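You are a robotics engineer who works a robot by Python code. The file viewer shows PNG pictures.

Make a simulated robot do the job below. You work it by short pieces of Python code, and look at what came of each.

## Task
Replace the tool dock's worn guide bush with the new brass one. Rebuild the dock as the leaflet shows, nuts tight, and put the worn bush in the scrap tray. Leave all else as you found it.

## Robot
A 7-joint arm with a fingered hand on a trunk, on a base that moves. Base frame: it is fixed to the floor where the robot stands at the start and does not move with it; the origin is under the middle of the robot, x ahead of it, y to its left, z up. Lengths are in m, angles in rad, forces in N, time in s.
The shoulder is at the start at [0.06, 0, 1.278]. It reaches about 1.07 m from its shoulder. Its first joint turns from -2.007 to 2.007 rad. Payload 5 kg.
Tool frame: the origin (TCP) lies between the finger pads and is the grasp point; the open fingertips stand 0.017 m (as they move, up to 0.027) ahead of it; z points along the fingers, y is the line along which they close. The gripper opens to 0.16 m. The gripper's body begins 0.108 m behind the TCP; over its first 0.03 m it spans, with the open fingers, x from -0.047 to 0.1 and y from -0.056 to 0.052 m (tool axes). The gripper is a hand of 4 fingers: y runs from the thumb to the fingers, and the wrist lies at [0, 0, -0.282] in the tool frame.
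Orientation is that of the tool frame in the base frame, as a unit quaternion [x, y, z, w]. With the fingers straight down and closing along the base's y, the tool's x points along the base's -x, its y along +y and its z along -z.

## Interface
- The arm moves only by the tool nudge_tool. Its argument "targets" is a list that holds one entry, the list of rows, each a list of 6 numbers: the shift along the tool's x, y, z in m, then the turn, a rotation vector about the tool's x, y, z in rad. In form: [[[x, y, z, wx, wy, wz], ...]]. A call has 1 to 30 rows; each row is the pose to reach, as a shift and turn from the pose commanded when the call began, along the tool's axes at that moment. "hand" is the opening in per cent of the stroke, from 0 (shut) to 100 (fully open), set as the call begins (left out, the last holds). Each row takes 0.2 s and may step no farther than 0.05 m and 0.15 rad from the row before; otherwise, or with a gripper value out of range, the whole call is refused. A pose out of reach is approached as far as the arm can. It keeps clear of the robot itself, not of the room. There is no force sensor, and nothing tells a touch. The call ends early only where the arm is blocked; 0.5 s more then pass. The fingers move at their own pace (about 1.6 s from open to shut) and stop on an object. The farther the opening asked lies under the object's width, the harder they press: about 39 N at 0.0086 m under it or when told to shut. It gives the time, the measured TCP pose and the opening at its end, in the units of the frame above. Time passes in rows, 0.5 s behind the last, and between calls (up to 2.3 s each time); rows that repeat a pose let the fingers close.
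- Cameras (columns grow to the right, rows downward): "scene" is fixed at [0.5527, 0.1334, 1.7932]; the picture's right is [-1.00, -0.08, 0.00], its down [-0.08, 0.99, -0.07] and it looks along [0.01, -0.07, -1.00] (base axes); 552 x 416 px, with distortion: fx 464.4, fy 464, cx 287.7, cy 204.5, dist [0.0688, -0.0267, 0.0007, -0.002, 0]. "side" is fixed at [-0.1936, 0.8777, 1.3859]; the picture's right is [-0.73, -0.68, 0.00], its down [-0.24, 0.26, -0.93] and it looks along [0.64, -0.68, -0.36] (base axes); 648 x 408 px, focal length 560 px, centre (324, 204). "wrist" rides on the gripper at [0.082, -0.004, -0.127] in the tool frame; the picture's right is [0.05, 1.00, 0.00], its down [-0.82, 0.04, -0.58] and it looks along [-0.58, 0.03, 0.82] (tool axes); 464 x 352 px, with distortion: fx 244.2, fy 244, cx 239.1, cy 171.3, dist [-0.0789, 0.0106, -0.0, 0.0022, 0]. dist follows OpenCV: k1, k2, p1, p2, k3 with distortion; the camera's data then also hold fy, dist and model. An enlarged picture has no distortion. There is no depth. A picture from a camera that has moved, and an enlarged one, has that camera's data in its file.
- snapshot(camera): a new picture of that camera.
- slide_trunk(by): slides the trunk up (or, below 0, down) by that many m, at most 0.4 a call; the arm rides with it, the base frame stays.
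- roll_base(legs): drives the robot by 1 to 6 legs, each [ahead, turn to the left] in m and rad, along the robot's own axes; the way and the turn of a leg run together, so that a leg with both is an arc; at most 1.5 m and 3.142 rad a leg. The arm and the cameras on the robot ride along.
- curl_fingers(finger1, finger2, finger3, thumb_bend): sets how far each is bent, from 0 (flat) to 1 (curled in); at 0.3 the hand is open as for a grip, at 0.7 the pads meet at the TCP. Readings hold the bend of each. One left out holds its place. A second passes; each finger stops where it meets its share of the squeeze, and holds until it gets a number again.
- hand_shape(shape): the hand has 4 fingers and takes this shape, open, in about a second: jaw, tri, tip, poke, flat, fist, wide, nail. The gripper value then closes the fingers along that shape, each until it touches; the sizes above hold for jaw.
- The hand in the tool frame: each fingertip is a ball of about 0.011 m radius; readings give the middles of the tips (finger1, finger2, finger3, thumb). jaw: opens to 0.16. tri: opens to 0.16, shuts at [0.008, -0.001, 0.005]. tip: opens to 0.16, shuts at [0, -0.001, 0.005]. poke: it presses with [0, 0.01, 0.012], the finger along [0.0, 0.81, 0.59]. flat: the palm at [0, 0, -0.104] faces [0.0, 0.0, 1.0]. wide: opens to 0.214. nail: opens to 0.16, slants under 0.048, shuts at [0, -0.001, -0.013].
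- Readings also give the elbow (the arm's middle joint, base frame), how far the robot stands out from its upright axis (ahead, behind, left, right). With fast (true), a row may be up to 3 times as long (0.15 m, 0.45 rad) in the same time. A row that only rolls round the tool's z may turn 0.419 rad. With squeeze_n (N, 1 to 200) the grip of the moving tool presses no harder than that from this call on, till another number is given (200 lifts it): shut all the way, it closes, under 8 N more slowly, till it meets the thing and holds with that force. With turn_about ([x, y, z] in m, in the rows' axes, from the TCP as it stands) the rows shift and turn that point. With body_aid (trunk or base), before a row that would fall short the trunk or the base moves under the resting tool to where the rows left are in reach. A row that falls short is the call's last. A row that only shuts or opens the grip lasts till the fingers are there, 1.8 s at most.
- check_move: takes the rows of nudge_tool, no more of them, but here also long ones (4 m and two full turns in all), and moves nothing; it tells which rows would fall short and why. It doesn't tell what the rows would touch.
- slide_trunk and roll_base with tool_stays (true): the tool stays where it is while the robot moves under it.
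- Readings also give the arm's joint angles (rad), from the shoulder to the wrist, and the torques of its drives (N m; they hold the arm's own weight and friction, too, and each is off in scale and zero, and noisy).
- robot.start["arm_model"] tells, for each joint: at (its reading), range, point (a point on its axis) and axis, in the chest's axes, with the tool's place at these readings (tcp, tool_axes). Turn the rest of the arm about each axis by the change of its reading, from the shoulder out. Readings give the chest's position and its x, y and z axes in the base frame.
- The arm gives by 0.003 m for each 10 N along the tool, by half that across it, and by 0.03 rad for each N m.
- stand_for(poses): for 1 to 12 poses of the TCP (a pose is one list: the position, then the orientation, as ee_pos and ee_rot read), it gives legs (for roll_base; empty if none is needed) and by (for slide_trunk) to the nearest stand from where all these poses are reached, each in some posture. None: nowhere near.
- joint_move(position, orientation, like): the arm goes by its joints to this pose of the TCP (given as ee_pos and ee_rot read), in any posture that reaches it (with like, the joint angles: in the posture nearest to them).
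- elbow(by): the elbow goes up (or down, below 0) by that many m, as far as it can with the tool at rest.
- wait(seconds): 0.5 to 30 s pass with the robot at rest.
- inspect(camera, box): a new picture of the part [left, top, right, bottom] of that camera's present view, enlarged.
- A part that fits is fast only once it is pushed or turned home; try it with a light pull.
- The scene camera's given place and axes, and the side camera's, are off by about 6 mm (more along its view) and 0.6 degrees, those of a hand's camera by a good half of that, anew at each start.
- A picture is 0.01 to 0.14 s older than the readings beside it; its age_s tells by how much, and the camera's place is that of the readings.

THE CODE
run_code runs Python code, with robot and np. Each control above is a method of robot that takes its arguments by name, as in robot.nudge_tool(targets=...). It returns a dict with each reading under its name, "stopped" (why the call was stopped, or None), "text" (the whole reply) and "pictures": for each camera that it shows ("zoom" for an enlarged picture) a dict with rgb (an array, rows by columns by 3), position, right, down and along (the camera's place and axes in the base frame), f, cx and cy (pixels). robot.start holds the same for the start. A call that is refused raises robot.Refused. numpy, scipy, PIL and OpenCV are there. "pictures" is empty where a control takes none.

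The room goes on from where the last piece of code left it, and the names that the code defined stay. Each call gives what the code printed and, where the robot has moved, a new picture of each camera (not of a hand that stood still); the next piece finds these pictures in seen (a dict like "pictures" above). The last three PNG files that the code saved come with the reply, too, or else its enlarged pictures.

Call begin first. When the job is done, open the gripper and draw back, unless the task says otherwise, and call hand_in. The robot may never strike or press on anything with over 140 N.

Request:
begin()

```text
The code runs in /workdir/runs/start0.
time: 0.0
ee_pos: [0.46, -0.2493, 1.0557]
ee_rot: [0.0, 1.0, 0.001, 0.001]
width: 0.1597
shape: jaw
bend: [0.3, 0.3, 0.3, 0.3]
fingertips: [[0.03, 0.0897, 0.0072], [0.0006, 0.0898, 0.007], [-0.0301, 0.0897, 0.0063], [0.0, -0.0923, 0.0039]]
joint angles: [0.545, 0.414, -0.017, 2.042, -0.194, 0.798, -2.349]
joint torques: [-1.01, -21.81, -0.11, -8.46, -0.08, -0.05, 0.05]
elbow: [0.2248, -0.0991, 1.618]
trunk travel left (down, up): [-0.887, 0.103]
robot x, y, heading: [0.0004, -0.0013, -0.002]
stands out: [0.526, 0.302, 0.345, 0.358]
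chest position: [0.0007, -0.0001, 1.2788]
chest axes: [[1.0, 0.0, 0.0], [0.0, 1.0, 0.0], [0.0, 0.0, 1.0]]
at 0 s; pictures: scene, wrist, side
```

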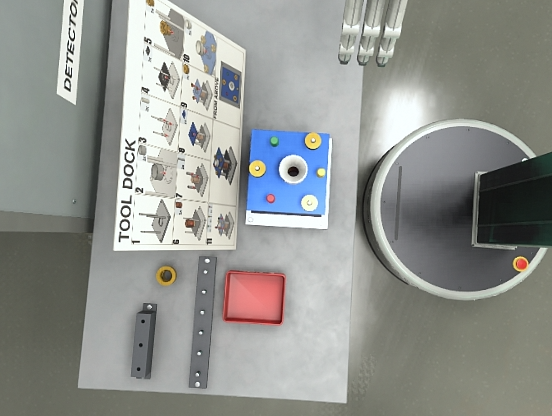

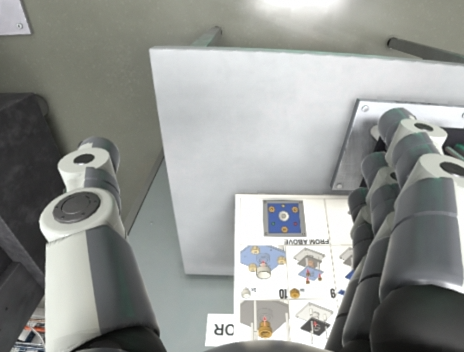

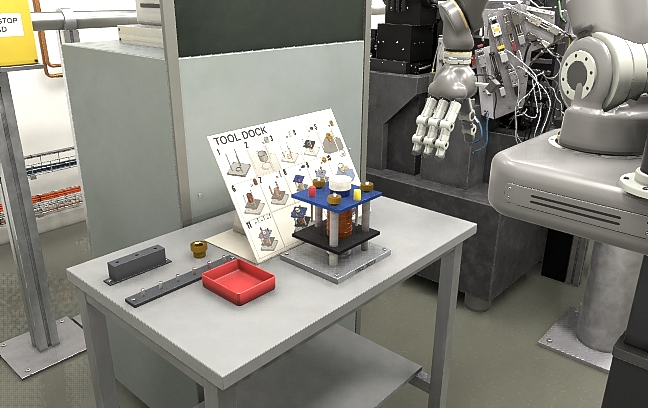

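```python
from PIL import Image
import cv2, json
def save(p,name):
    Image.fromarray(p['rgb'] if isinstance(p,dict) else p).save(name)
r=robot.inspect(camera='scene',box=[105,0,255,130]); z=r['pictures']['zoom']; print(z['rgb'].shape); print({k:v for k,v in z.items() if k!='rgb'})
save(np.rot90(z['rgb'],-1).copy(),'a.png')
r=robot.inspect(camera='scene',box=[105,120,255,255]); save(np.rot90(r['pictures']['zoom']['rgb'],-1).copy(),'b.png')
r=robot.inspect(camera='side',box=[270,160,400,290]); save(r['pictures']['zoom'],'c.png')
print(r['text'])
print(robot.start['arm_model'])
print(robot.start.keys())
```

```text
(417, 552, 3)
{'position': array([0.5527, 0.1334, 1.7932]), 'right': array([-0.9971, -0.0764,  0.    ]), 'down': array([-0.0762,  0.9946, -0.0698]), 'along': array([ 0.0053, -0.0696, -0.9976]), 'f': 1506.8, 'cx': 620.4, 'cy': 656.1, 'age_s': 0.085}
3.14 times; it has an f, cx and cy of its own
{'at': [0.54507, 0.41382, -0.01763, 2.04204, -0.19373, 0.79709, -2.34974], 'range': [[-1.95477, 1.95477], [-0.31416, 2.70526], [-2.56563, 2.56563], [0.03491, 2.56563], [-2.86234, 2.86234], [-2.86234, 2.86234], [-3.00197, 3.00197]], 'point': [[0.0599, 0.0, -0.0999], [0.0599, 0.0, 0.0001], [0.0998, -0.0242, 0.1063], [0.2235, -0.1, 0.3384], [0.3166, -0.1591, 0.2661], [0.4592, -0.2504, 0.0592], [0.4593, -0.2503, -0.0108]], 'axis': [[0.0, 0.0, -1.0], [0.5184, 0.8551, 0.0], [0.3438, -0.2084, 0.9156], [0.5321, 0.8466, -0.0071], [0.5333, -0.3416, -0.7739], [0.6092, 0.6166, -0.4987], [0.0012, 0.0012, -1.0]], 'slides': [False, False, False, False, False, False, False], 'tcp': [0.4595, -0.2501, -0.2225], 'tool_axes': [[-1.0, 0.0005, -0.0012], [0.0005, 1.0, 0.0012], [0.0012, 0.0012, -1.0]]}
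dict_keys(['stopped', 'text', 'time', 'ee_pos', 'ee_rot', 'width', 'shape', 'bend', 'fingertips', 'joint angles', 'joint torques', 'elbow', 'trunk travel left (down, up)', 'robot x, y, heading', 'stands out', 'chest position', 'chest axes', 'pictures', 'arm_model'])
at 0 s; pictures: a.png, b.png, c.png
```

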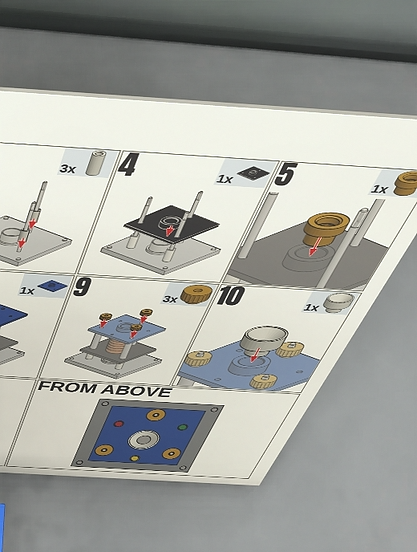

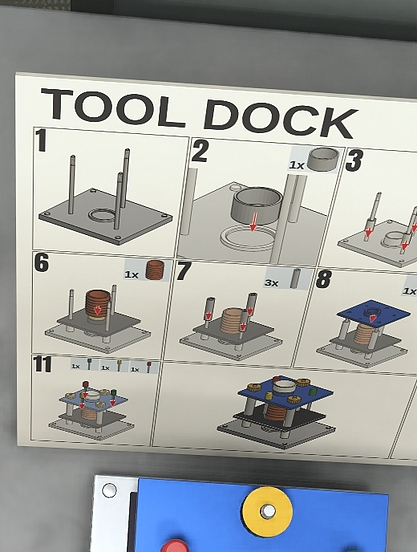

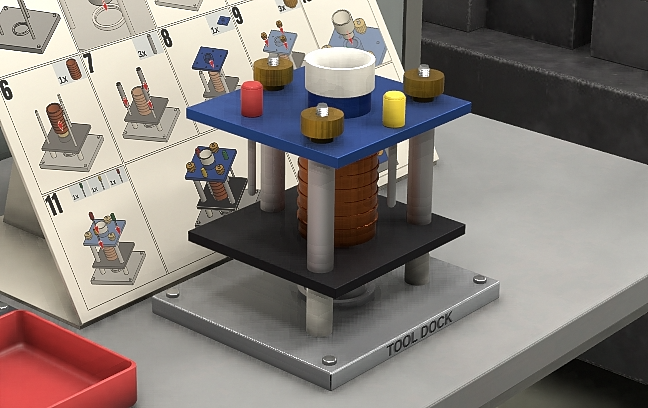

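```python
def zoom(cam,box,rot=0):
    r=robot.inspect(camera=cam,box=box); z=r['pictures']['zoom']
    return z
def big(img,s=2): return cv2.resize(img,None,fx=s,fy=s,interpolation=cv2.INTER_CUBIC)
ims=[]
for box in [[130,180,222,250],[130,120,222,190],[135,60,227,130],[135,0,227,70]]:
    z=zoom('scene',box); ims.append(np.rot90(z['rgb'],-1).copy()); print(z['rgb'].shape)
save(big(np.hstack(ims[:2]),1.7),'a.png'); save(big(np.hstack(ims[2:]),1.7),'b.png')
ims=[]
for box in [[175,180,267,250],[175,120,267,190],[175,50,267,120]]:
    z=zoom('scene',box); ims.append(np.rot90(z['rgb'],-1).copy()); print(z['rgb'].shape)
save(big(np.hstack(ims),1.4),'c.png')
```

```text
(417, 552, 3)
(417, 552, 3)
(417, 552, 3)
(417, 552, 3)
(417, 552, 3)
(417, 552, 3)
(417, 552, 3)
at 0 s; pictures: a.png, b.png, c.png
```

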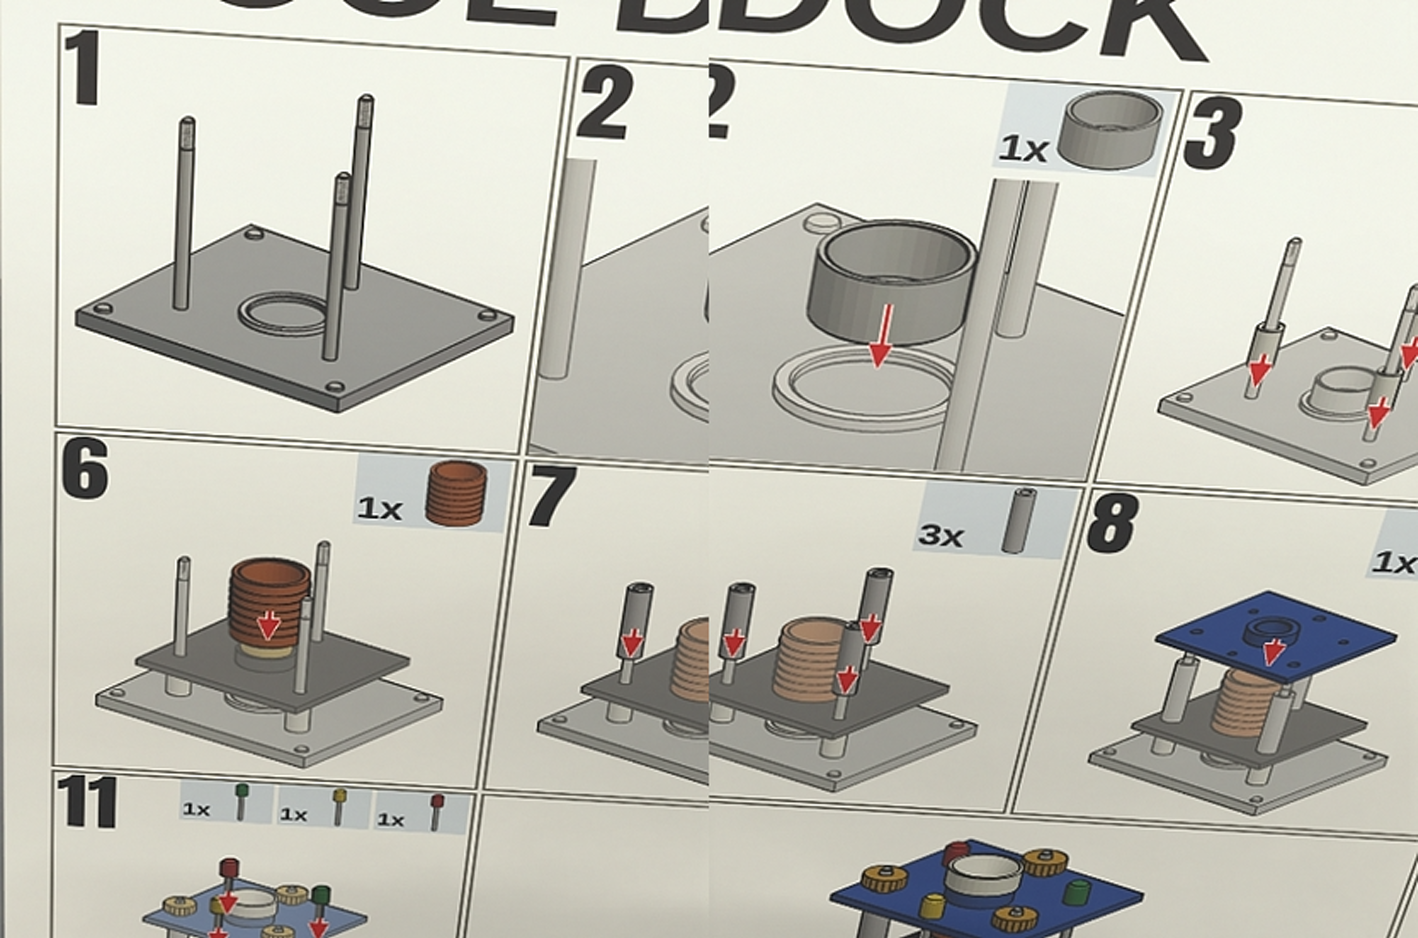

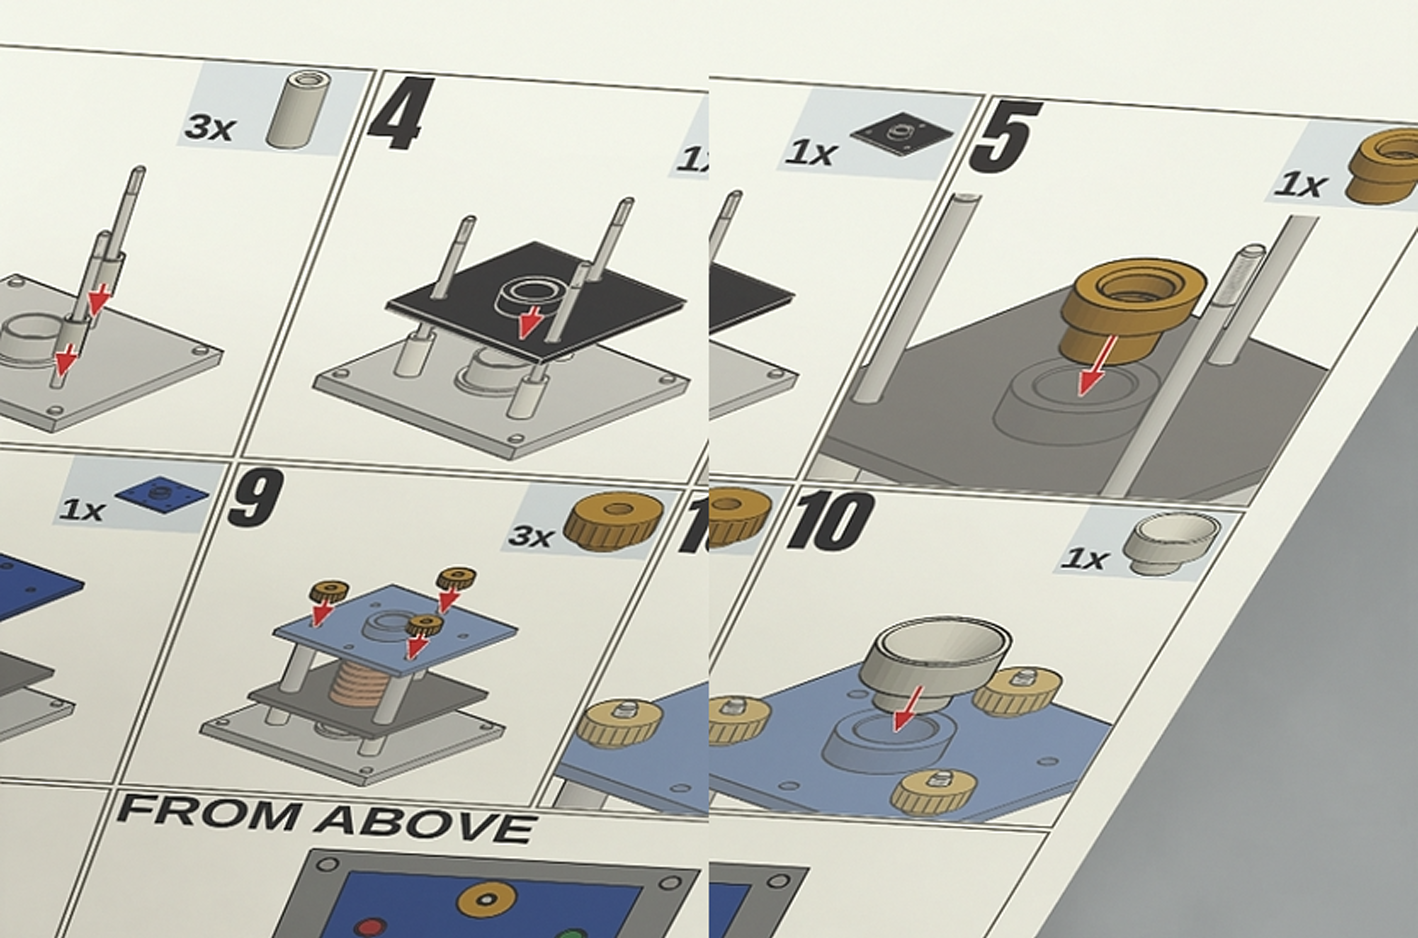

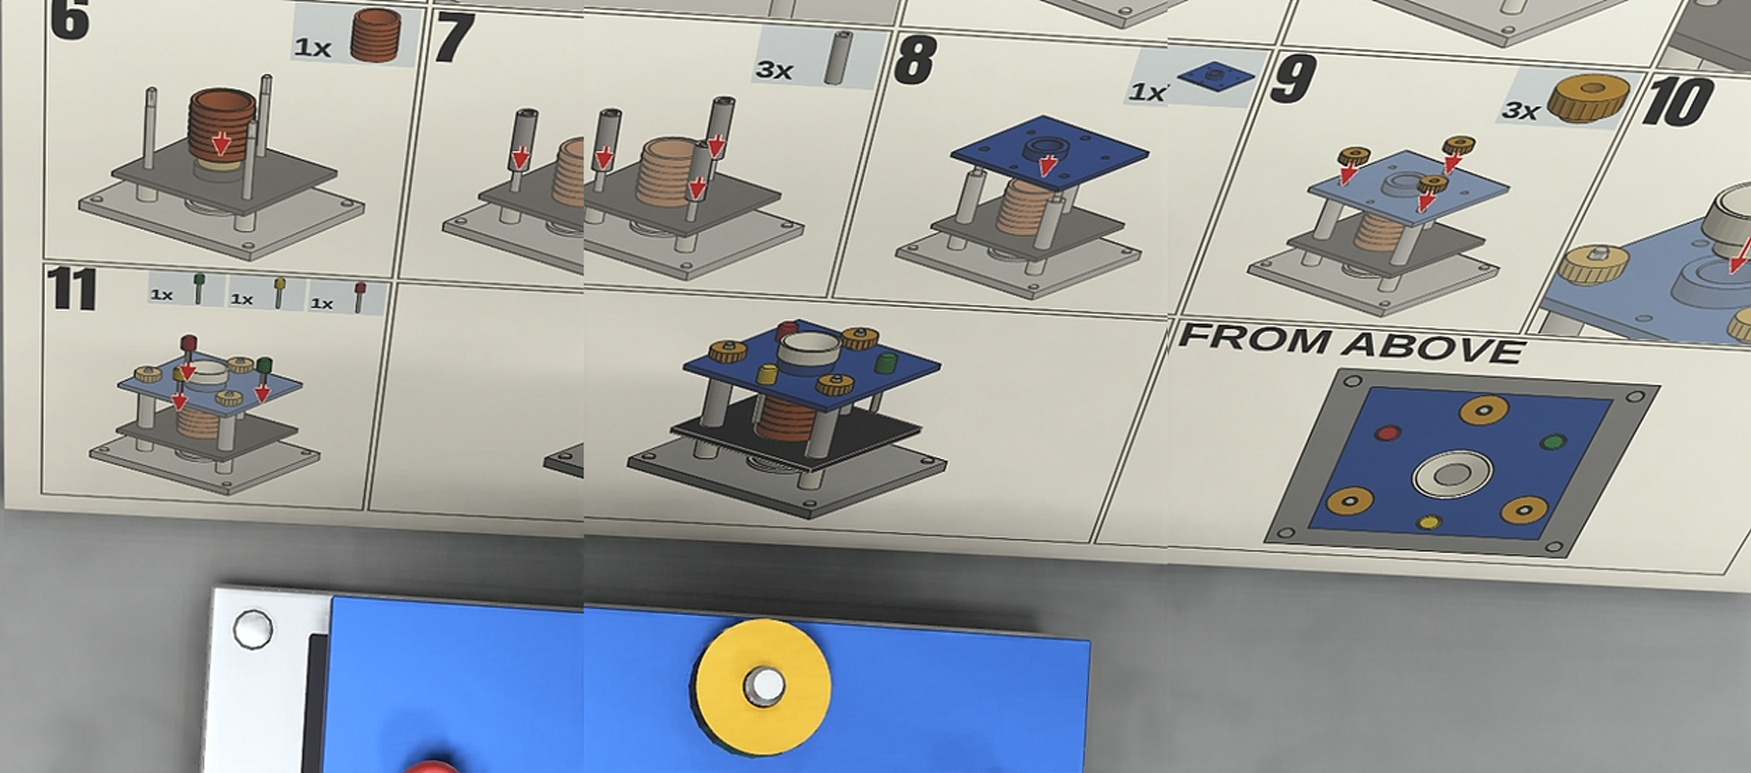

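```python
Z={}
Z['top0']=zoom('scene',[230,120,350,235]); save(big(Z['top0']['rgb']),'a.png')
Z['rack0']=zoom('scene',[110,245,300,400]); save(big(Z['rack0']['rgb']),'b.png')
Z['rackS']=zoom('side',[90,225,290,320]); save(big(Z['rackS']['rgb']),'c.png')
```

```text
at 0 s; pictures: a.png, b.png, c.png
```

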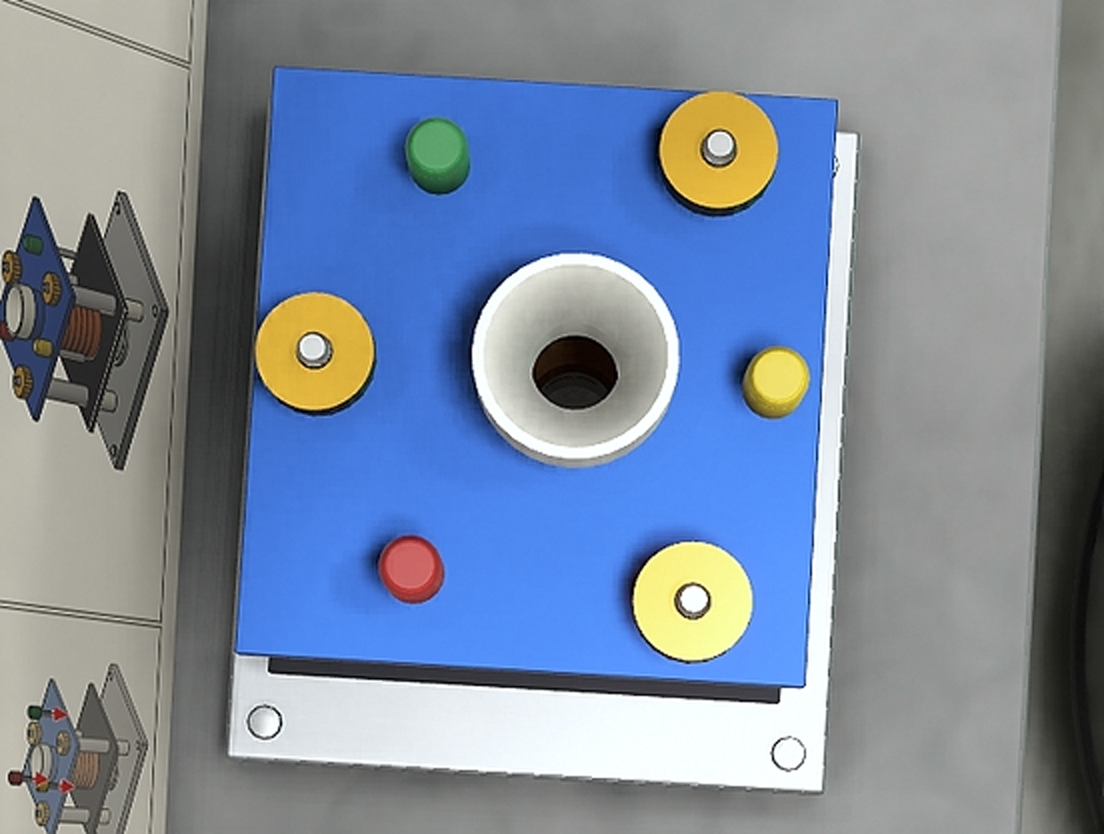

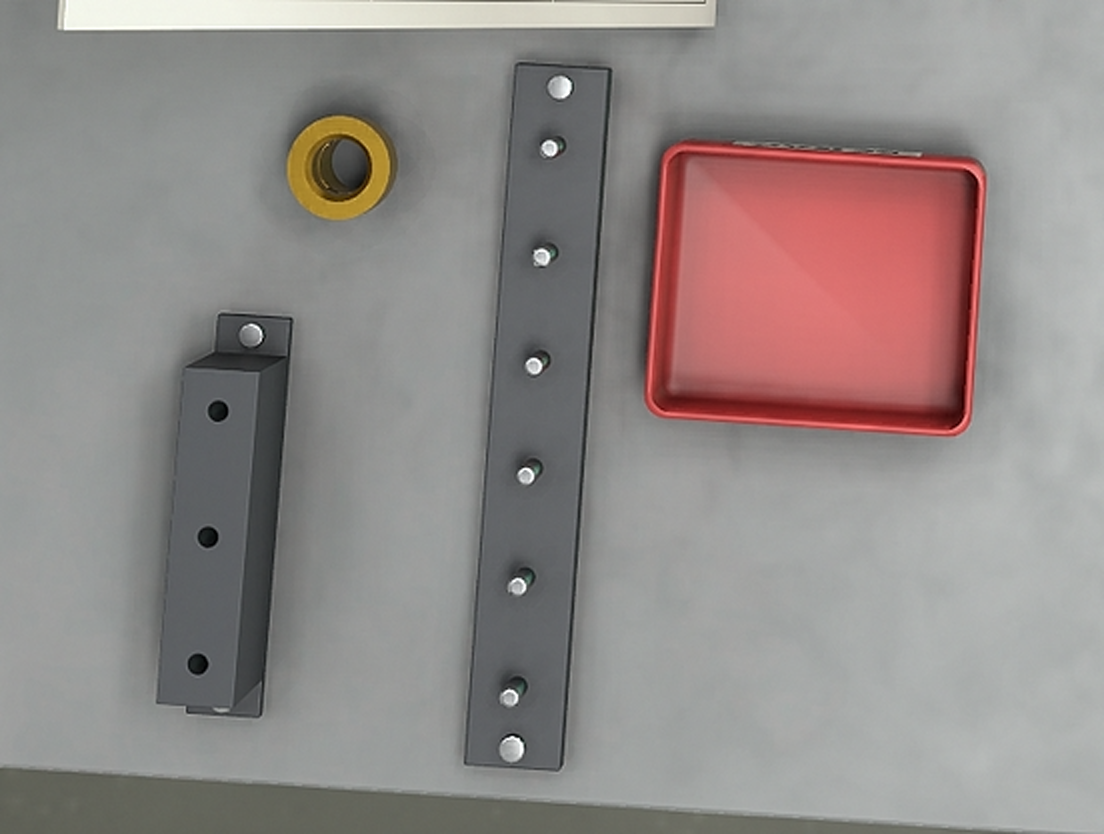

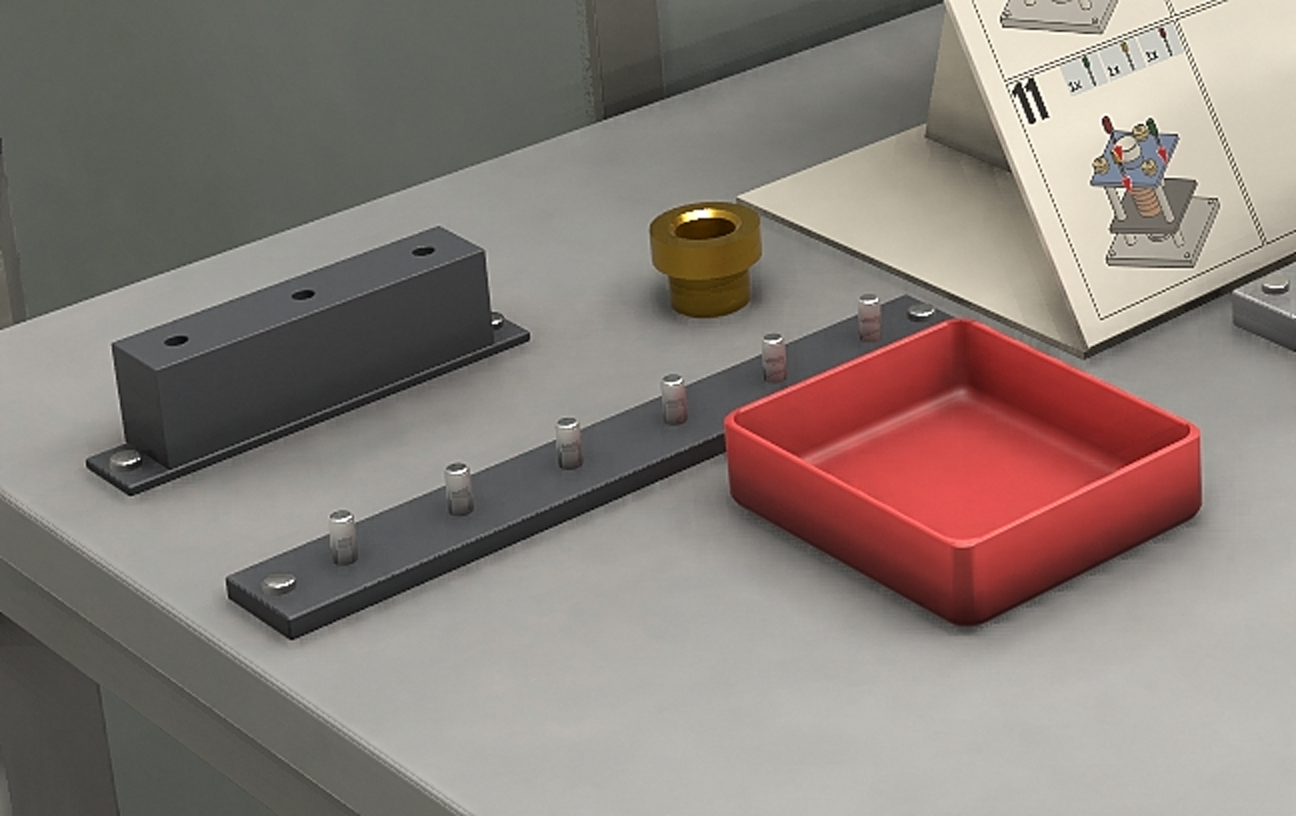

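```python
Z['side0']=zoom('side',[285,165,393,233]); save(big(Z['side0']['rgb']),'a.png')
Z['side1']=zoom('side',[275,215,395,290]); save(big(Z['side1']['rgb']),'b.png')
for k in Z: print(k,{a:b for a,b in Z[k].items() if a!='rgb'})
for k,v in robot.start['pictures'].items(): print(k,{a:b for a,b in v.items() if a!='rgb'})
```

```text
top0 {'position': array([0.5527, 0.1334, 1.7932]), 'right': array([-0.9971, -0.0764,  0.    ]), 'down': array([-0.0762,  0.9946, -0.0698]), 'along': array([ 0.0053, -0.0696, -0.9976]), 'f': 1686.2, 'cx': 267.4, 'cy': 306.4, 'age_s': 0.085}
rack0 {'position': array([0.5527, 0.1334, 1.7932]), 'right': array([-0.9971, -0.0764,  0.    ]), 'down': array([-0.0762,  0.9946, -0.0698]), 'along': array([ 0.0053, -0.0696, -0.9976]), 'f': 1263.5, 'cx': 498.0, 'cy': -108.9, 'age_s': 0.085}
rackS {'position': array([-0.1936,  0.8777,  1.3859]), 'right': array([-0.7317, -0.6817,  0.    ]), 'down': array([-0.2425,  0.2602, -0.9346]), 'along': array([ 0.6371, -0.6838, -0.3557]), 'f': 1816.0, 'cx': 758.2, 'cy': -17.9, 'age_s': 0.093}
side0 {'position': array([-0.1936,  0.8777,  1.3859]), 'right': array([-0.7317, -0.6817,  0.    ]), 'down': array([-0.2425,  0.2602, -0.9346]), 'along': array([ 0.6371, -0.6838, -0.3557]), 'f': 3362.9, 'cx': 234.0, 'cy': 234.0, 'age_s': 0.093}
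side1 {'position': array([-0.1936,  0.8777,  1.3859]), 'right': array([-0.7317, -0.6817,  0.    ]), 'down': array([-0.2425,  0.2602, -0.9346]), 'along': array([ 0.6371, -0.6838, -0.3557]), 'f': 3026.6, 'cx': 264.6, 'cy': -57.9, 'age_s': 0.093}
scene {'position': array([0.5527, 0.1334, 1.7932]), 'right': array([-0.9971, -0.0764,  0.    ]), 'down': array([-0.0762,  0.9946, -0.0698]), 'along': array([ 0.0053, -0.0696, -0.9976]), 'f': 464.4, 'cx': 287.7, 'cy': 204.5, 'fy': 464.0, 'dist': array([ 0.0688, -0.0267,  0.0007, -0.002 ,  0.    ]), 'model': 'radial', 'age_s': 0.085}
wrist {'position': array([ 0.3783, -0.2541,  1.1828]), 'right': array([-5.000e-02,  9.988e-01,  1.000e-04]), 'down': array([0.8148, 0.0408, 0.5784]), 'along': array([ 0.5776,  0.029 , -0.8158]), 'f': 244.2, 'cx': 239.1, 'cy': 171.3, 'fy': 244.0, 'dist': array([-0.0789,  0.0106, -0.    ,  0.0022,  0.    ]), 'model': 'radial', 'age_s': 0.105}
side {'position': array([-0.1936,  0.8777,  1.3859]), 'right': array([-0.7317, -0.6817,  0.    ]), 'down': array([-0.2425,  0.2602, -0.9346]), 'along': array([ 0.6371, -0.6838, -0.3557]), 'f': 560.5, 'cx': 324.0, 'cy': 204.0, 'age_s': 0.093}
at 0 s; pictures: a.png, b.png
```

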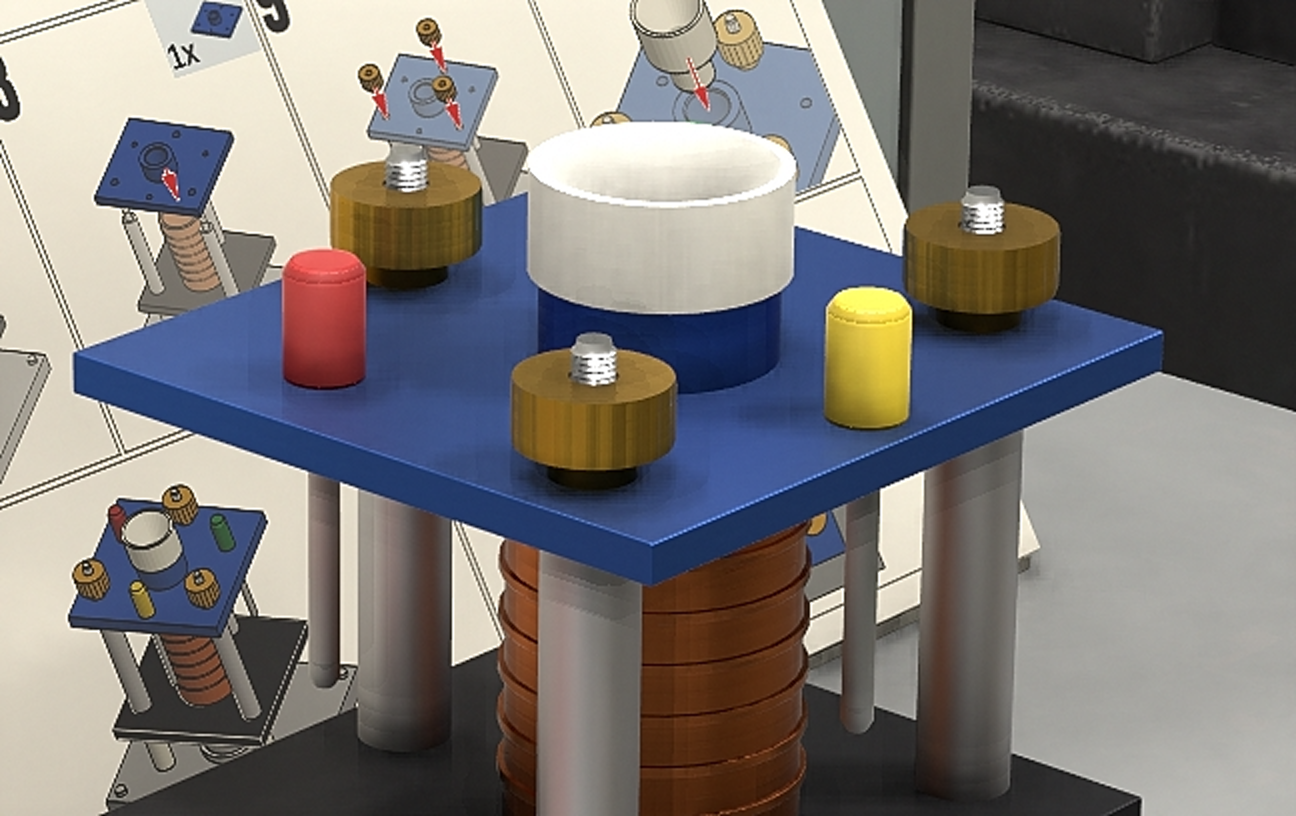

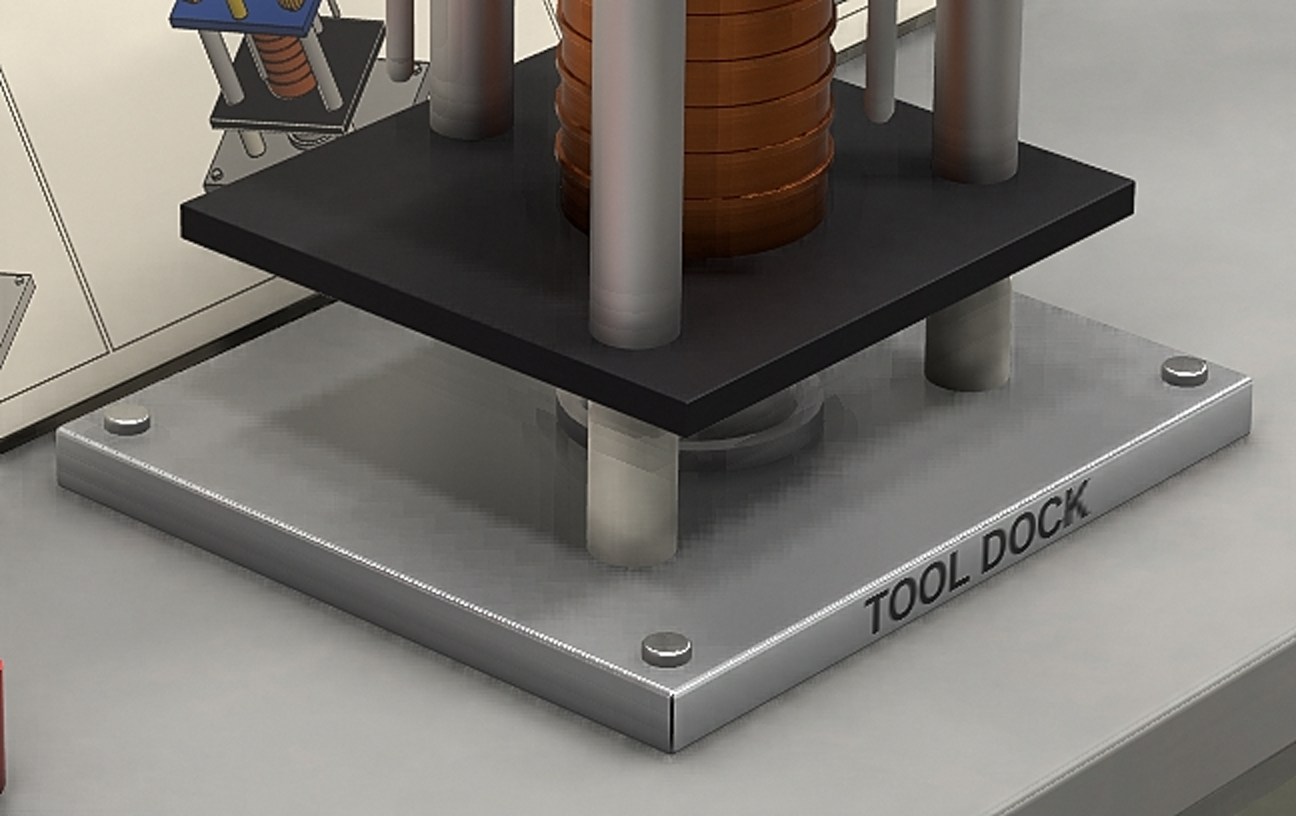

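```python
from scipy.spatial.transform import Rotation as Rot
from scipy.optimize import least_squares
np.set_printoptions(precision=4,suppress=True,linewidth=160)
def camR(c): 
    M=np.array([c['right'],c['down'],c['along']],float).T
    U,_,Vt=np.linalg.svd(M); return U@Vt
def ray(c,u,v):
    if 'dist' in c:
        K=np.array([[c['f'],0,c['cx']],[0,c['fy'],c['cy']],[0,0,1]])
        x,y=cv2.undistortPoints(np.array([[[u,v]]],float),K,np.array(c['dist'],float))[0,0]
    else: x,y=(u-c['cx'])/c['f'],(v-c['cy'])/c['f']
    d=camR(c)@np.array([x,y,1]); return np.array(c['position']),d/np.linalg.norm(d)
def tri(rays):
    A=np.zeros((3,3));b=np.zeros(3)
    for o,d in rays:
        P=np.eye(3)-np.outer(d,d);A+=P;b+=P@o
    p=np.linalg.solve(A,b)
    return p,[round(1000*np.linalg.norm(np.cross(p-o,d)),2) for o,d in rays]
def onz(r,z):
    o,d=r; return o+d*(z-o[2])/d[2]
obsF={
'sA':[('top0',314,347),('side0',406,149)],
'sB':[('top0',719,146),('side0',983,191)],
'sC':[('top0',693,598),('side0',594,339)],
'pR':[('top0',411,566),('side0',324,263)],
'pY':[('top0',777,375),('side0',869,300)],
'fun':[('top0',575,355),('side0',661,163)],
'b_xp_yp':[('top0',236,652),('side0',75,353)],
'b_xm_yp':[('top0',805,686),('side0',653,544)],
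'b_xm_ym':[('top0',838,99),('side0',1163,331)],
'k_xp_yp':[('top0',268,672),('side1',181,203)],
'k_xm_yp':[('top0',780,702),('side1',689,404)],
'scr_xp_yp':[('top0',264,721),('side1',127,412)],
'scr_xm_yp':[('top0',788,753),('side1',667,643)],
'base_xm_yp':[('top0',823,792),('side1',673,696)],
'base_xm_ym':[('top0',859,134),('side1',1251,379)],
'h1':[('rack0',218,411),('rackS',423,251)],
'h2':[('rack0',208,537),('rackS',303,295)],
'h3':[('rack0',198,664),('rackS',176,341)],
'g1':[('rack0',549,148),('rackS',869,299)],
'g2':[('rack0',541,257),('rackS',773,338)],
'g3':[('rack0',533,366),('rackS',672,379)],
'g4':[('rack0',525,476),('rackS',568,423)],
'g5':[('rack0',517,586),('rackS',457,468)],
'g6':[('rack0',509,697),('rackS',342,516)],
'nb':[('rack0',339,167),('rackS',705,221)],
'rail_c':[('rack0',561,769),('rackS',293,621)],
}
P0={}
for k,o in obsF.items():
    p,e=tri([ray(Z[c],u/2,v/2) for c,u,v in o]); P0[k]=p; print(k,p,e)
```

```text
sA [0.616  0.0212 1.0004] [np.float64(2.93), np.float64(2.93)]
sB [ 0.5241 -0.0341  1.    ] [np.float64(3.23), np.float64(3.23)]
sC [0.5221 0.0738 1.0001] [np.float64(2.95), np.float64(2.95)]
pR [0.589  0.071  0.9971] [np.float64(2.78), np.float64(2.78)]
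pY [0.5063 0.0192 0.997 ] [np.float64(3.32), np.float64(3.32)]
fun [0.5543 0.0201 1.0114] [np.float64(3.07), np.float64(3.07)]
b_xp_yp [0.6304 0.0932 0.9757] [np.float64(2.46), np.float64(2.46)]
b_xm_yp [0.4926 0.0913 0.9756] [np.float64(3.17), np.float64(3.17)]
b_xm_ym [ 0.4955 -0.0528  0.9754] [np.float64(3.98), np.float64(3.98)]
k_xp_yp [0.6302 0.0936 0.884 ] [np.float64(3.02), np.float64(3.02)]
k_xm_yp [0.4924 0.0915 0.8833] [np.float64(3.64), np.float64(3.64)]
scr_xp_yp [0.6342 0.1058 0.8396] [np.float64(3.49), np.float64(3.49)]
scr_xm_yp [0.4862 0.1037 0.8392] [np.float64(3.91), np.float64(3.91)]
base_xm_yp [0.4754 0.1139 0.8358] [np.float64(4.02), np.float64(4.02)]
base_xm_ym [ 0.4791 -0.0747  0.8355] [np.float64(4.96), np.float64(4.96)]
h1 [0.8229 0.3198 0.8636] [np.float64(2.31), np.float64(2.31)]
h2 [0.822  0.3646 0.8636] [np.float64(2.13), np.float64(2.13)]
h3 [0.821  0.4095 0.8638] [np.float64(2.04), np.float64(2.04)]
g1 [0.715  0.2181 0.8457] [np.float64(2.68), np.float64(2.68)]
g2 [0.7142 0.2582 0.846 ] [np.float64(2.51), np.float64(2.51)]
g3 [0.7135 0.2981 0.8463] [np.float64(2.5), np.float64(2.5)]
g4 [0.7126 0.3379 0.8462] [np.float64(2.14), np.float64(2.14)]
g5 [0.712  0.3777 0.8465] [np.float64(2.17), np.float64(2.17)]
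g6 [0.7111 0.4175 0.8466] [np.float64(1.9), np.float64(1.9)]
nb [0.79   0.2302 0.8548] [np.float64(2.77), np.float64(2.77)]
rail_c [0.6919 0.4465 0.8313] [np.float64(1.78), np.float64(1.78)]
at 0 s; pictures: none, as the robot has not moved
```

```python
SP=robot.start['pictures']
for k,a,b in [('leafTL',(113.5,250),(207,135.5)),('leafBL',(236,250),(258,264)),('tab_xm_yp',(347,402),(221,376)),('tab_xp_yp',(78,387),(65,269)),('trayc',(282,324),(239,291))]:
    print(k,*tri([ray(SP['scene'],*a),ray(SP['side'],*b)]))
print(onz(ray(SP['side'],476,222),0.822), onz(ray(SP['side'],331,108),1.05))
print(onz(ray(SP['wrist'],150,48),0.822),onz(ray(SP['wrist'],183,275),0.822),onz(ray(SP['wrist'],235,194),0.822))

class S: pass
st=S(); st.P=np.array([0.46,-0.25,1.056]); st.R=Rot.from_quat([0,1,0,0]); st.last=robot.start
RD=Rot.from_quat([0,1,0,0])
def Ry(yaw): return Rot.from_euler('z',yaw)*RD
def rows_for(path):
    rows=[]
    for p,R in path:
        rows.append(list(map(float,np.r_[st.R.inv().apply(np.array(p)-st.P),(st.R.inv()*R).as_rotvec()])))
    return rows
def interp(P0_,R0_,P1,R1,step=0.03,astep=0.12):
    d=np.linalg.norm(P1-P0_); rv=(R0_.inv()*R1).as_rotvec(); a=np.linalg.norm(rv)
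    n=max(1,int(np.ceil(max(d/step,a/astep)-1e-9)))
    return [(P0_+(P1-P0_)*i/n,R0_*Rot.from_rotvec(rv*i/n)) for i in range(1,n+1)]
def err(r=None):
    r=r or st.last
    return (np.array(r['ee_pos'])-st.P)*1000,(Rot.from_quat(r['ee_rot'])*st.R.inv()).as_rotvec()
def rep(r=None):
    r=r or st.last; e,a=err(r)
    print('t%.0f'%r['time'],'cmd',st.P,'err mm',np.round(e,1),'rot',np.round(a,3),'w',r['width'],'j7',r['joint angles'][6],('STOP '+str(r['stopped'])) if r['stopped'] else '')
def run(path,quiet=False,**kw):
    for i in range(0,len(path),30):
        seg=path[i:i+30]
        r=robot.nudge_tool(targets=[rows_for(seg)],**kw); st.last=r
        st.P=np.array(seg[-1][0],float); st.R=seg[-1][1]
        if r['stopped']:
            print('STOPPED',r['text']); raise RuntimeError('stopped')
    if not quiet: rep()
    return r
def go(p=None,R=None,step=0.03,astep=0.12,hold=0,**kw):
    p=st.P if p is None else np.array(p,float); R=st.R if R is None else R
    path=interp(st.P,st.R,p,R,step,astep); path+= [path[-1]]*hold
    return run(path,**kw)
def chk(p,R):
    r=robot.check_move(targets=[rows_for([(np.array(p),R)])]); print(p,r['text'][:400])
for p in [[0.554,0.02,1.12],[0.554,0.02,0.90],[0.82,0.41,0.9],[0.82,0.41,1.0],[0.79,0.23,0.85],[0.55,0.33,0.85]]:
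    chk(p,Ry(0))
```

```text
leafTL [0.8113 0.1731 1.0892] [np.float64(1.36), np.float64(1.36)]
leafBL [0.659  0.1702 0.8272] [np.float64(2.74), np.float64(2.74)]
tab_xm_yp [0.4115 0.4566 0.8247] [np.float64(4.68), np.float64(4.68)]
tab_xp_yp [0.9491 0.4652 0.823 ] [np.float64(4.21), np.float64(4.21)]
trayc [0.5526 0.307  0.8583] [np.float64(2.81), np.float64(2.81)]
[ 0.4364 -0.3801  0.822 ] [ 0.956  -0.3876  1.05  ]
[ 0.4335 -0.3735  0.822 ] [ 0.9801 -0.3741  0.822 ] [ 0.6881 -0.2465  0.822 ]
[0.554, 0.02, 1.12] every row is in reach
fingertips at the last pose, as now bent (base frame): [[0.524, 0.11, 1.113], [0.554, 0.11, 1.113], [0.584, 0.11, 1.113], [0.554, -0.072, 1.116]]
[0.554, 0.02, 0.9] every row is in reach
fingertips at the last pose, as now bent (base frame): [[0.524, 0.11, 0.893], [0.554, 0.11, 0.893], [0.584, 0.11, 0.893], [0.554, -0.072, 0.896]]
[0.82, 0.41, 0.9] would fall short: row 1 (row 1: the arm is stretched; short by 0.101 m and 0.0 rad; no clear posture reaches the last pose from here; it does with the base 0.2 m ahead and 0.0 to the left; with body_aid the robot looks for a place from which the rows are in reach)
fingertips at the last pose, as now bent (base frame): [[0.79, 0.5, 0.894], [0.82, 0.5, 0.894], [0.85, 0.5, 0.894], [0.82, 0.318, 0.897
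[0.82, 0.41, 1.0] would fall short: row 1 (row 1: the arm is stretched; short by 0.094 m and 0.0 rad; no clear posture reaches the last pose from here; it does with the base 0.2 m ahead and 0.0 to the left; with body_aid the robot looks for a place from which the rows are in reach)
fingertips at the last pose, as now bent (base frame): [[0.79, 0.5, 0.994], [0.82, 0.5, 0.994], [0.85, 0.5, 0.994], [0.82, 0.318, 0.997
[0.79, 0.23, 0.85] every row is in reach
fingertips at the last pose, as now bent (base frame): [[0.76, 0.32, 0.844], [0.79, 0.32, 0.844], [0.82, 0.32, 0.844], [0.79, 0.138, 0.847]]
[0.55, 0.33, 0.85] every row is in reach
fingertips at the last pose, as now bent (base frame): [[0.52, 0.42, 0.844], [0.55, 0.42, 0.844], [0.58, 0.42, 0.844], [0.55, 0.238, 0.847]]
at 0 s; pictures: scene, wrist, side
```

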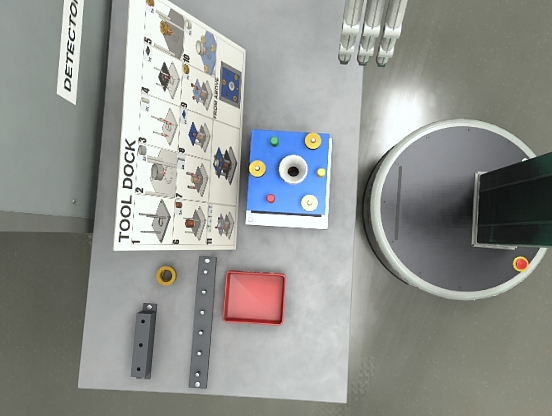

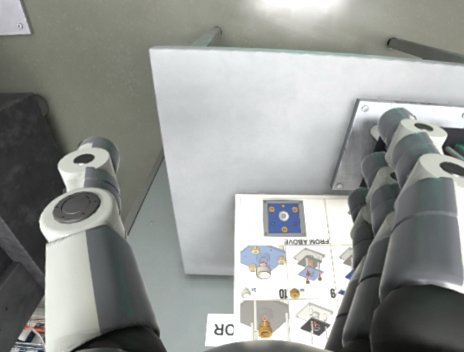

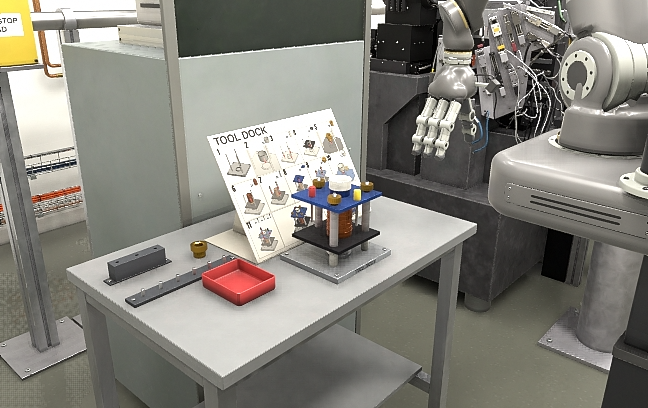

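```python
go([0.46,-0.2,1.08],Ry(-0.85))
print(st.last['text'])
ims=[]
for sh in ['jaw','tri','tip']:
    r=robot.hand_shape(shape=sh); 
    r=go(hand=18,hold=2); print(sh,r['width'],r['bend'],r['fingertips'])
    z=zoom('side',[370,50,500,180]); ims.append((z['rgb'][:,110:540],robot.snapshot(camera='wrist')['pictures']['wrist']['rgb']))
save(np.hstack([i[0] for i in ims]),'a.png'); save(np.hstack([i[1] for i in ims]),'b.png')
```

```text
t2 cmd [ 0.46 -0.2   1.08] err mm [0.2 1.  0.8] rot [ 0.003 -0.003  0.001] w 0.1597 j7 -1.485 
time: 2.1
ee_pos: [0.4602, -0.199, 1.0808]
ee_rot: [0.412, 0.911, 0.002, 0.001]
width: 0.1597
shape: jaw
bend: [0.3, 0.3, 0.3, 0.3]
fingertips: [[0.0298, 0.0904, 0.0064], [0.0006, 0.0898, 0.007], [-0.0303, 0.0896, 0.006], [0.0, -0.0923, 0.0039]]
joint angles: [0.307, 0.325, -0.178, 2.108, -0.124, 0.831, -1.485]
joint torques: [-0.35, -19.33, -1.19, -8.04, -0.07, -0.18, -0.08]
elbow: [0.2117, -0.0546, 1.6343]
joints allow a turn about the tool's z of: [6.283, -2.269]
trunk travel left (down, up): [-0.887, 0.103]
robot x, y, heading: [0.0004, -0.0013, -0.002]
stands out: [0.564, 0.302, 0.345, 0.345]
chest position: [0.0005, -0.0003, 1.2788]
chest axes: [[1.0, 0.0, 0.0001], [0.0, 1.0, 0.0001], [-0.0001, -0.0001, 1.0]]
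t6 cmd [ 0.46 -0.2   1.08] err mm [0.4 1.  0.6] rot [ 0.005 -0.002  0.001] w 0.0286 j7 -1.489 
jaw 0.0286 [0.63, 0.63, 0.63, 0.63] [[0.0298, 0.0245, 0.0059], [-0.0001, 0.0237, 0.0054], [-0.0301, 0.0249, 0.0057], [-0.0005, -0.0274, 0.0042]]
t10 cmd [ 0.46 -0.2   1.08] err mm [0.4 1.  0.6] rot [ 0.005 -0.002  0.001] w 0.0285 j7 -1.489 
tri 0.0285 [0.63, 0.63, 0.01, 0.63] [[0.0295, 0.0252, 0.0062], [-0.0005, 0.0238, 0.0063], [-0.0302, 0.1238, -0.0149], [-0.0001, -0.0265, 0.0041]]
t15 cmd [ 0.46 -0.2   1.08] err mm [0.4 1.  0.6] rot [ 0.005 -0.002  0.001] w 0.0278 j7 -1.489 
tip 0.0278 [0.02, 0.63, 0.03, 0.63] [[0.0299, 0.125, -0.0143], [0.0006, 0.0241, 0.0069], [-0.0304, 0.1226, -0.0123], [-0.0002, -0.0273, 0.0043]]
at 15 s; pictures: scene, wrist, side, a.png, b.png
```

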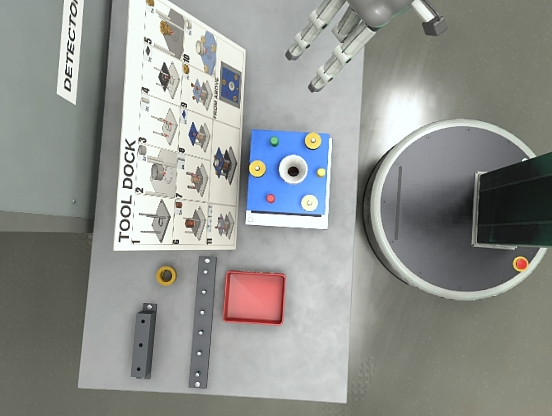

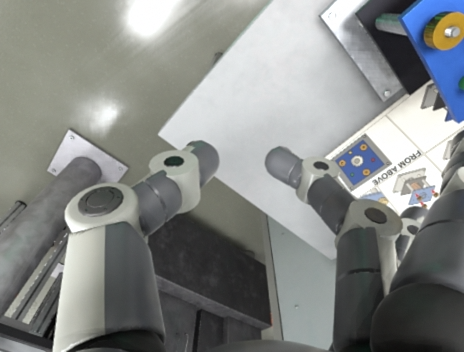

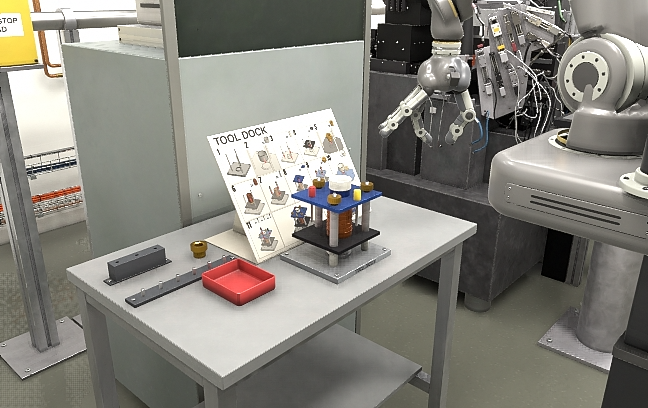

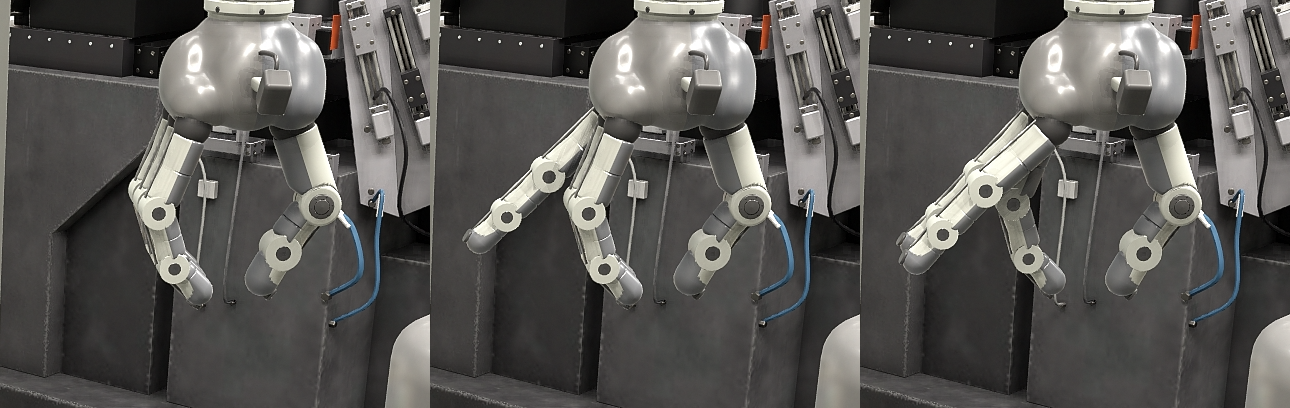

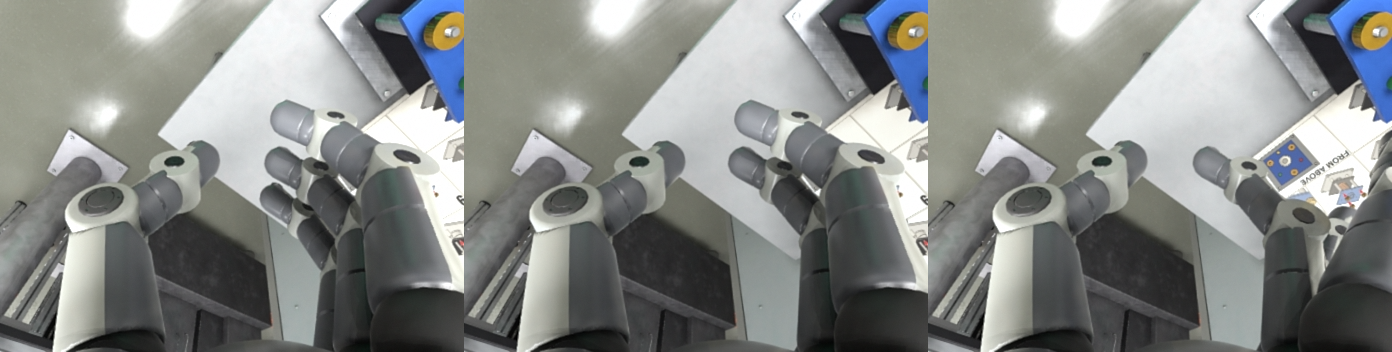

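```python
def proj(c,P):
    P=np.atleast_2d(P); X=(P-np.array(c['position']))@camR(c)
    x=X[:,0]/X[:,2]; y=X[:,1]/X[:,2]
    if 'dist' in c:
        k1,k2,p1,p2,k3=c['dist']; r2=x*x+y*y; s=1+k1*r2+k2*r2**2+k3*r2**3
        x,y=x*s+2*p1*x*y+p2*(r2+2*x*x), y*s+p1*(r2+2*y*y)+2*p2*x*y
        return np.c_[c['f']*x+c['cx'],c['fy']*y+c['cy']]
    return np.c_[c['f']*x+c['cx'],c['f']*y+c['cy']]
SIZE={'scene':(552,416),'side':(648,408),'wrist':(464,352)}
WP=np.array([0.082,-0.004,-0.127])
_w=SP['wrist']; _R0=Rot.from_quat(robot.start['ee_rot'])
WR=_R0.inv().as_matrix()@camR(_w); WP=_R0.inv().apply(_w['position']-np.array(robot.start['ee_pos'])); print(WP,WR)
def basecam(cam):
    c={k:v for k,v in SP[cam].items() if k!='rgb'}
    if cam=='wrist':
        M=st.R.as_matrix()@WR; c['position']=st.P+st.R.apply(WP); c['right'],c['down'],c['along']=M.T
    return c
def shot(cam,box):
    r=robot.inspect(camera=cam,box=[int(b) for b in box]); z=dict(r['pictures']['zoom']); z['cam']=cam
    z['cmdP']=st.P.copy(); z['cmdR']=st.R; z['mP']=np.array(st.last['ee_pos']); z['mR']=Rot.from_quat(st.last['ee_rot']); z['tips']=np.array(st.last['fingertips'])
    return z
def look(cam,P,zf=4):
    W,H=SIZE[cam]; u,v=proj(basecam(cam),P)[0]; w,h=W/zf,H/zf
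    l=np.clip(u-w/2,0,W-w); t=np.clip(v-h/2,0,H-h)
    return shot(cam,[l,t,l+w,t+h])
robot.hand_shape(shape='jaw'); go([0.46,-0.2,1.09],hand=100)
DC=np.array([0.554,0.02,0.985])
cal=[]
for p,yaw in [([0.554,0.02,1.09],0.5),([0.554,0.02,1.08],0),([0.554,0.02,1.08],-1.0),([0.554,0.02,1.08],-2.0),([0.554,0.02,1.08],-3.0),([0.554,0.02,1.08],-4.0)]:
    go(p,Ry(yaw),hold=2); cal.append(look('wrist',DC,1.9)); print(st.last['joint angles'])
save(np.vstack([np.hstack([c['rgb'] for c in cal[:3]]),np.hstack([c['rgb'] for c in cal[3:]])]),'a.png')
```

```text
[ 0.0814 -0.0045 -0.1273] [[ 0.05   -0.8159 -0.576 ]
 [ 0.9987  0.0419  0.0274]
 [ 0.0018 -0.5766  0.817 ]]
t16 cmd [ 0.46 -0.2   1.09] err mm [-0.5  0.9  0.4] rot [ 0.005 -0.004  0.001] w 0.159 j7 -1.492 
t19 cmd [0.554 0.02  1.09 ] err mm [-0.4 -0.8 -0.6] rot [-0.     0.002  0.001] w 0.159 j7 -2.192 
[0.122, 0.405, 0.194, 1.948, -0.354, 0.934, -2.192]
t21 cmd [0.554 0.02  1.08 ] err mm [-0.7 -0.4  0.2] rot [-0.    -0.004 -0.002] w 0.159 j7 -1.719 
[0.04, 0.414, 0.094, 1.96, -0.29, 0.895, -1.719]
t23 cmd [0.554 0.02  1.08 ] err mm [-0.5 -0.2 -0.3] rot [-0.003 -0.001 -0.002] w 0.1589 j7 -0.833 
[-0.161, 0.417, -0.143, 1.958, -0.155, 0.897, -0.833]
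t25 cmd [0.554 0.02  1.08 ] err mm [-0.4 -0.1  0.5] rot [-0.003  0.001 -0.001] w 0.1589 j7 0.056 
[-0.339, 0.436, -0.353, 1.955, -0.035, 0.916, 0.056]
t28 cmd [0.554 0.02  1.08 ] err mm [-0.9 -0.2  0.2] rot [0.002 0.002 0.001] w 0.1589 j7 0.904 
[-0.539, 0.483, -0.602, 1.957, 0.124, 0.951, 0.904]
t30 cmd [0.554 0.02  1.08 ] err mm [-0.6  0.4  0. ] rot [0. 0. 0.] w 0.1589 j7 1.738 
[-0.731, 0.572, -0.852, 1.955, 0.29, 1.018, 1.738]
at 30 s; pictures: scene, wrist, side, a.png
```

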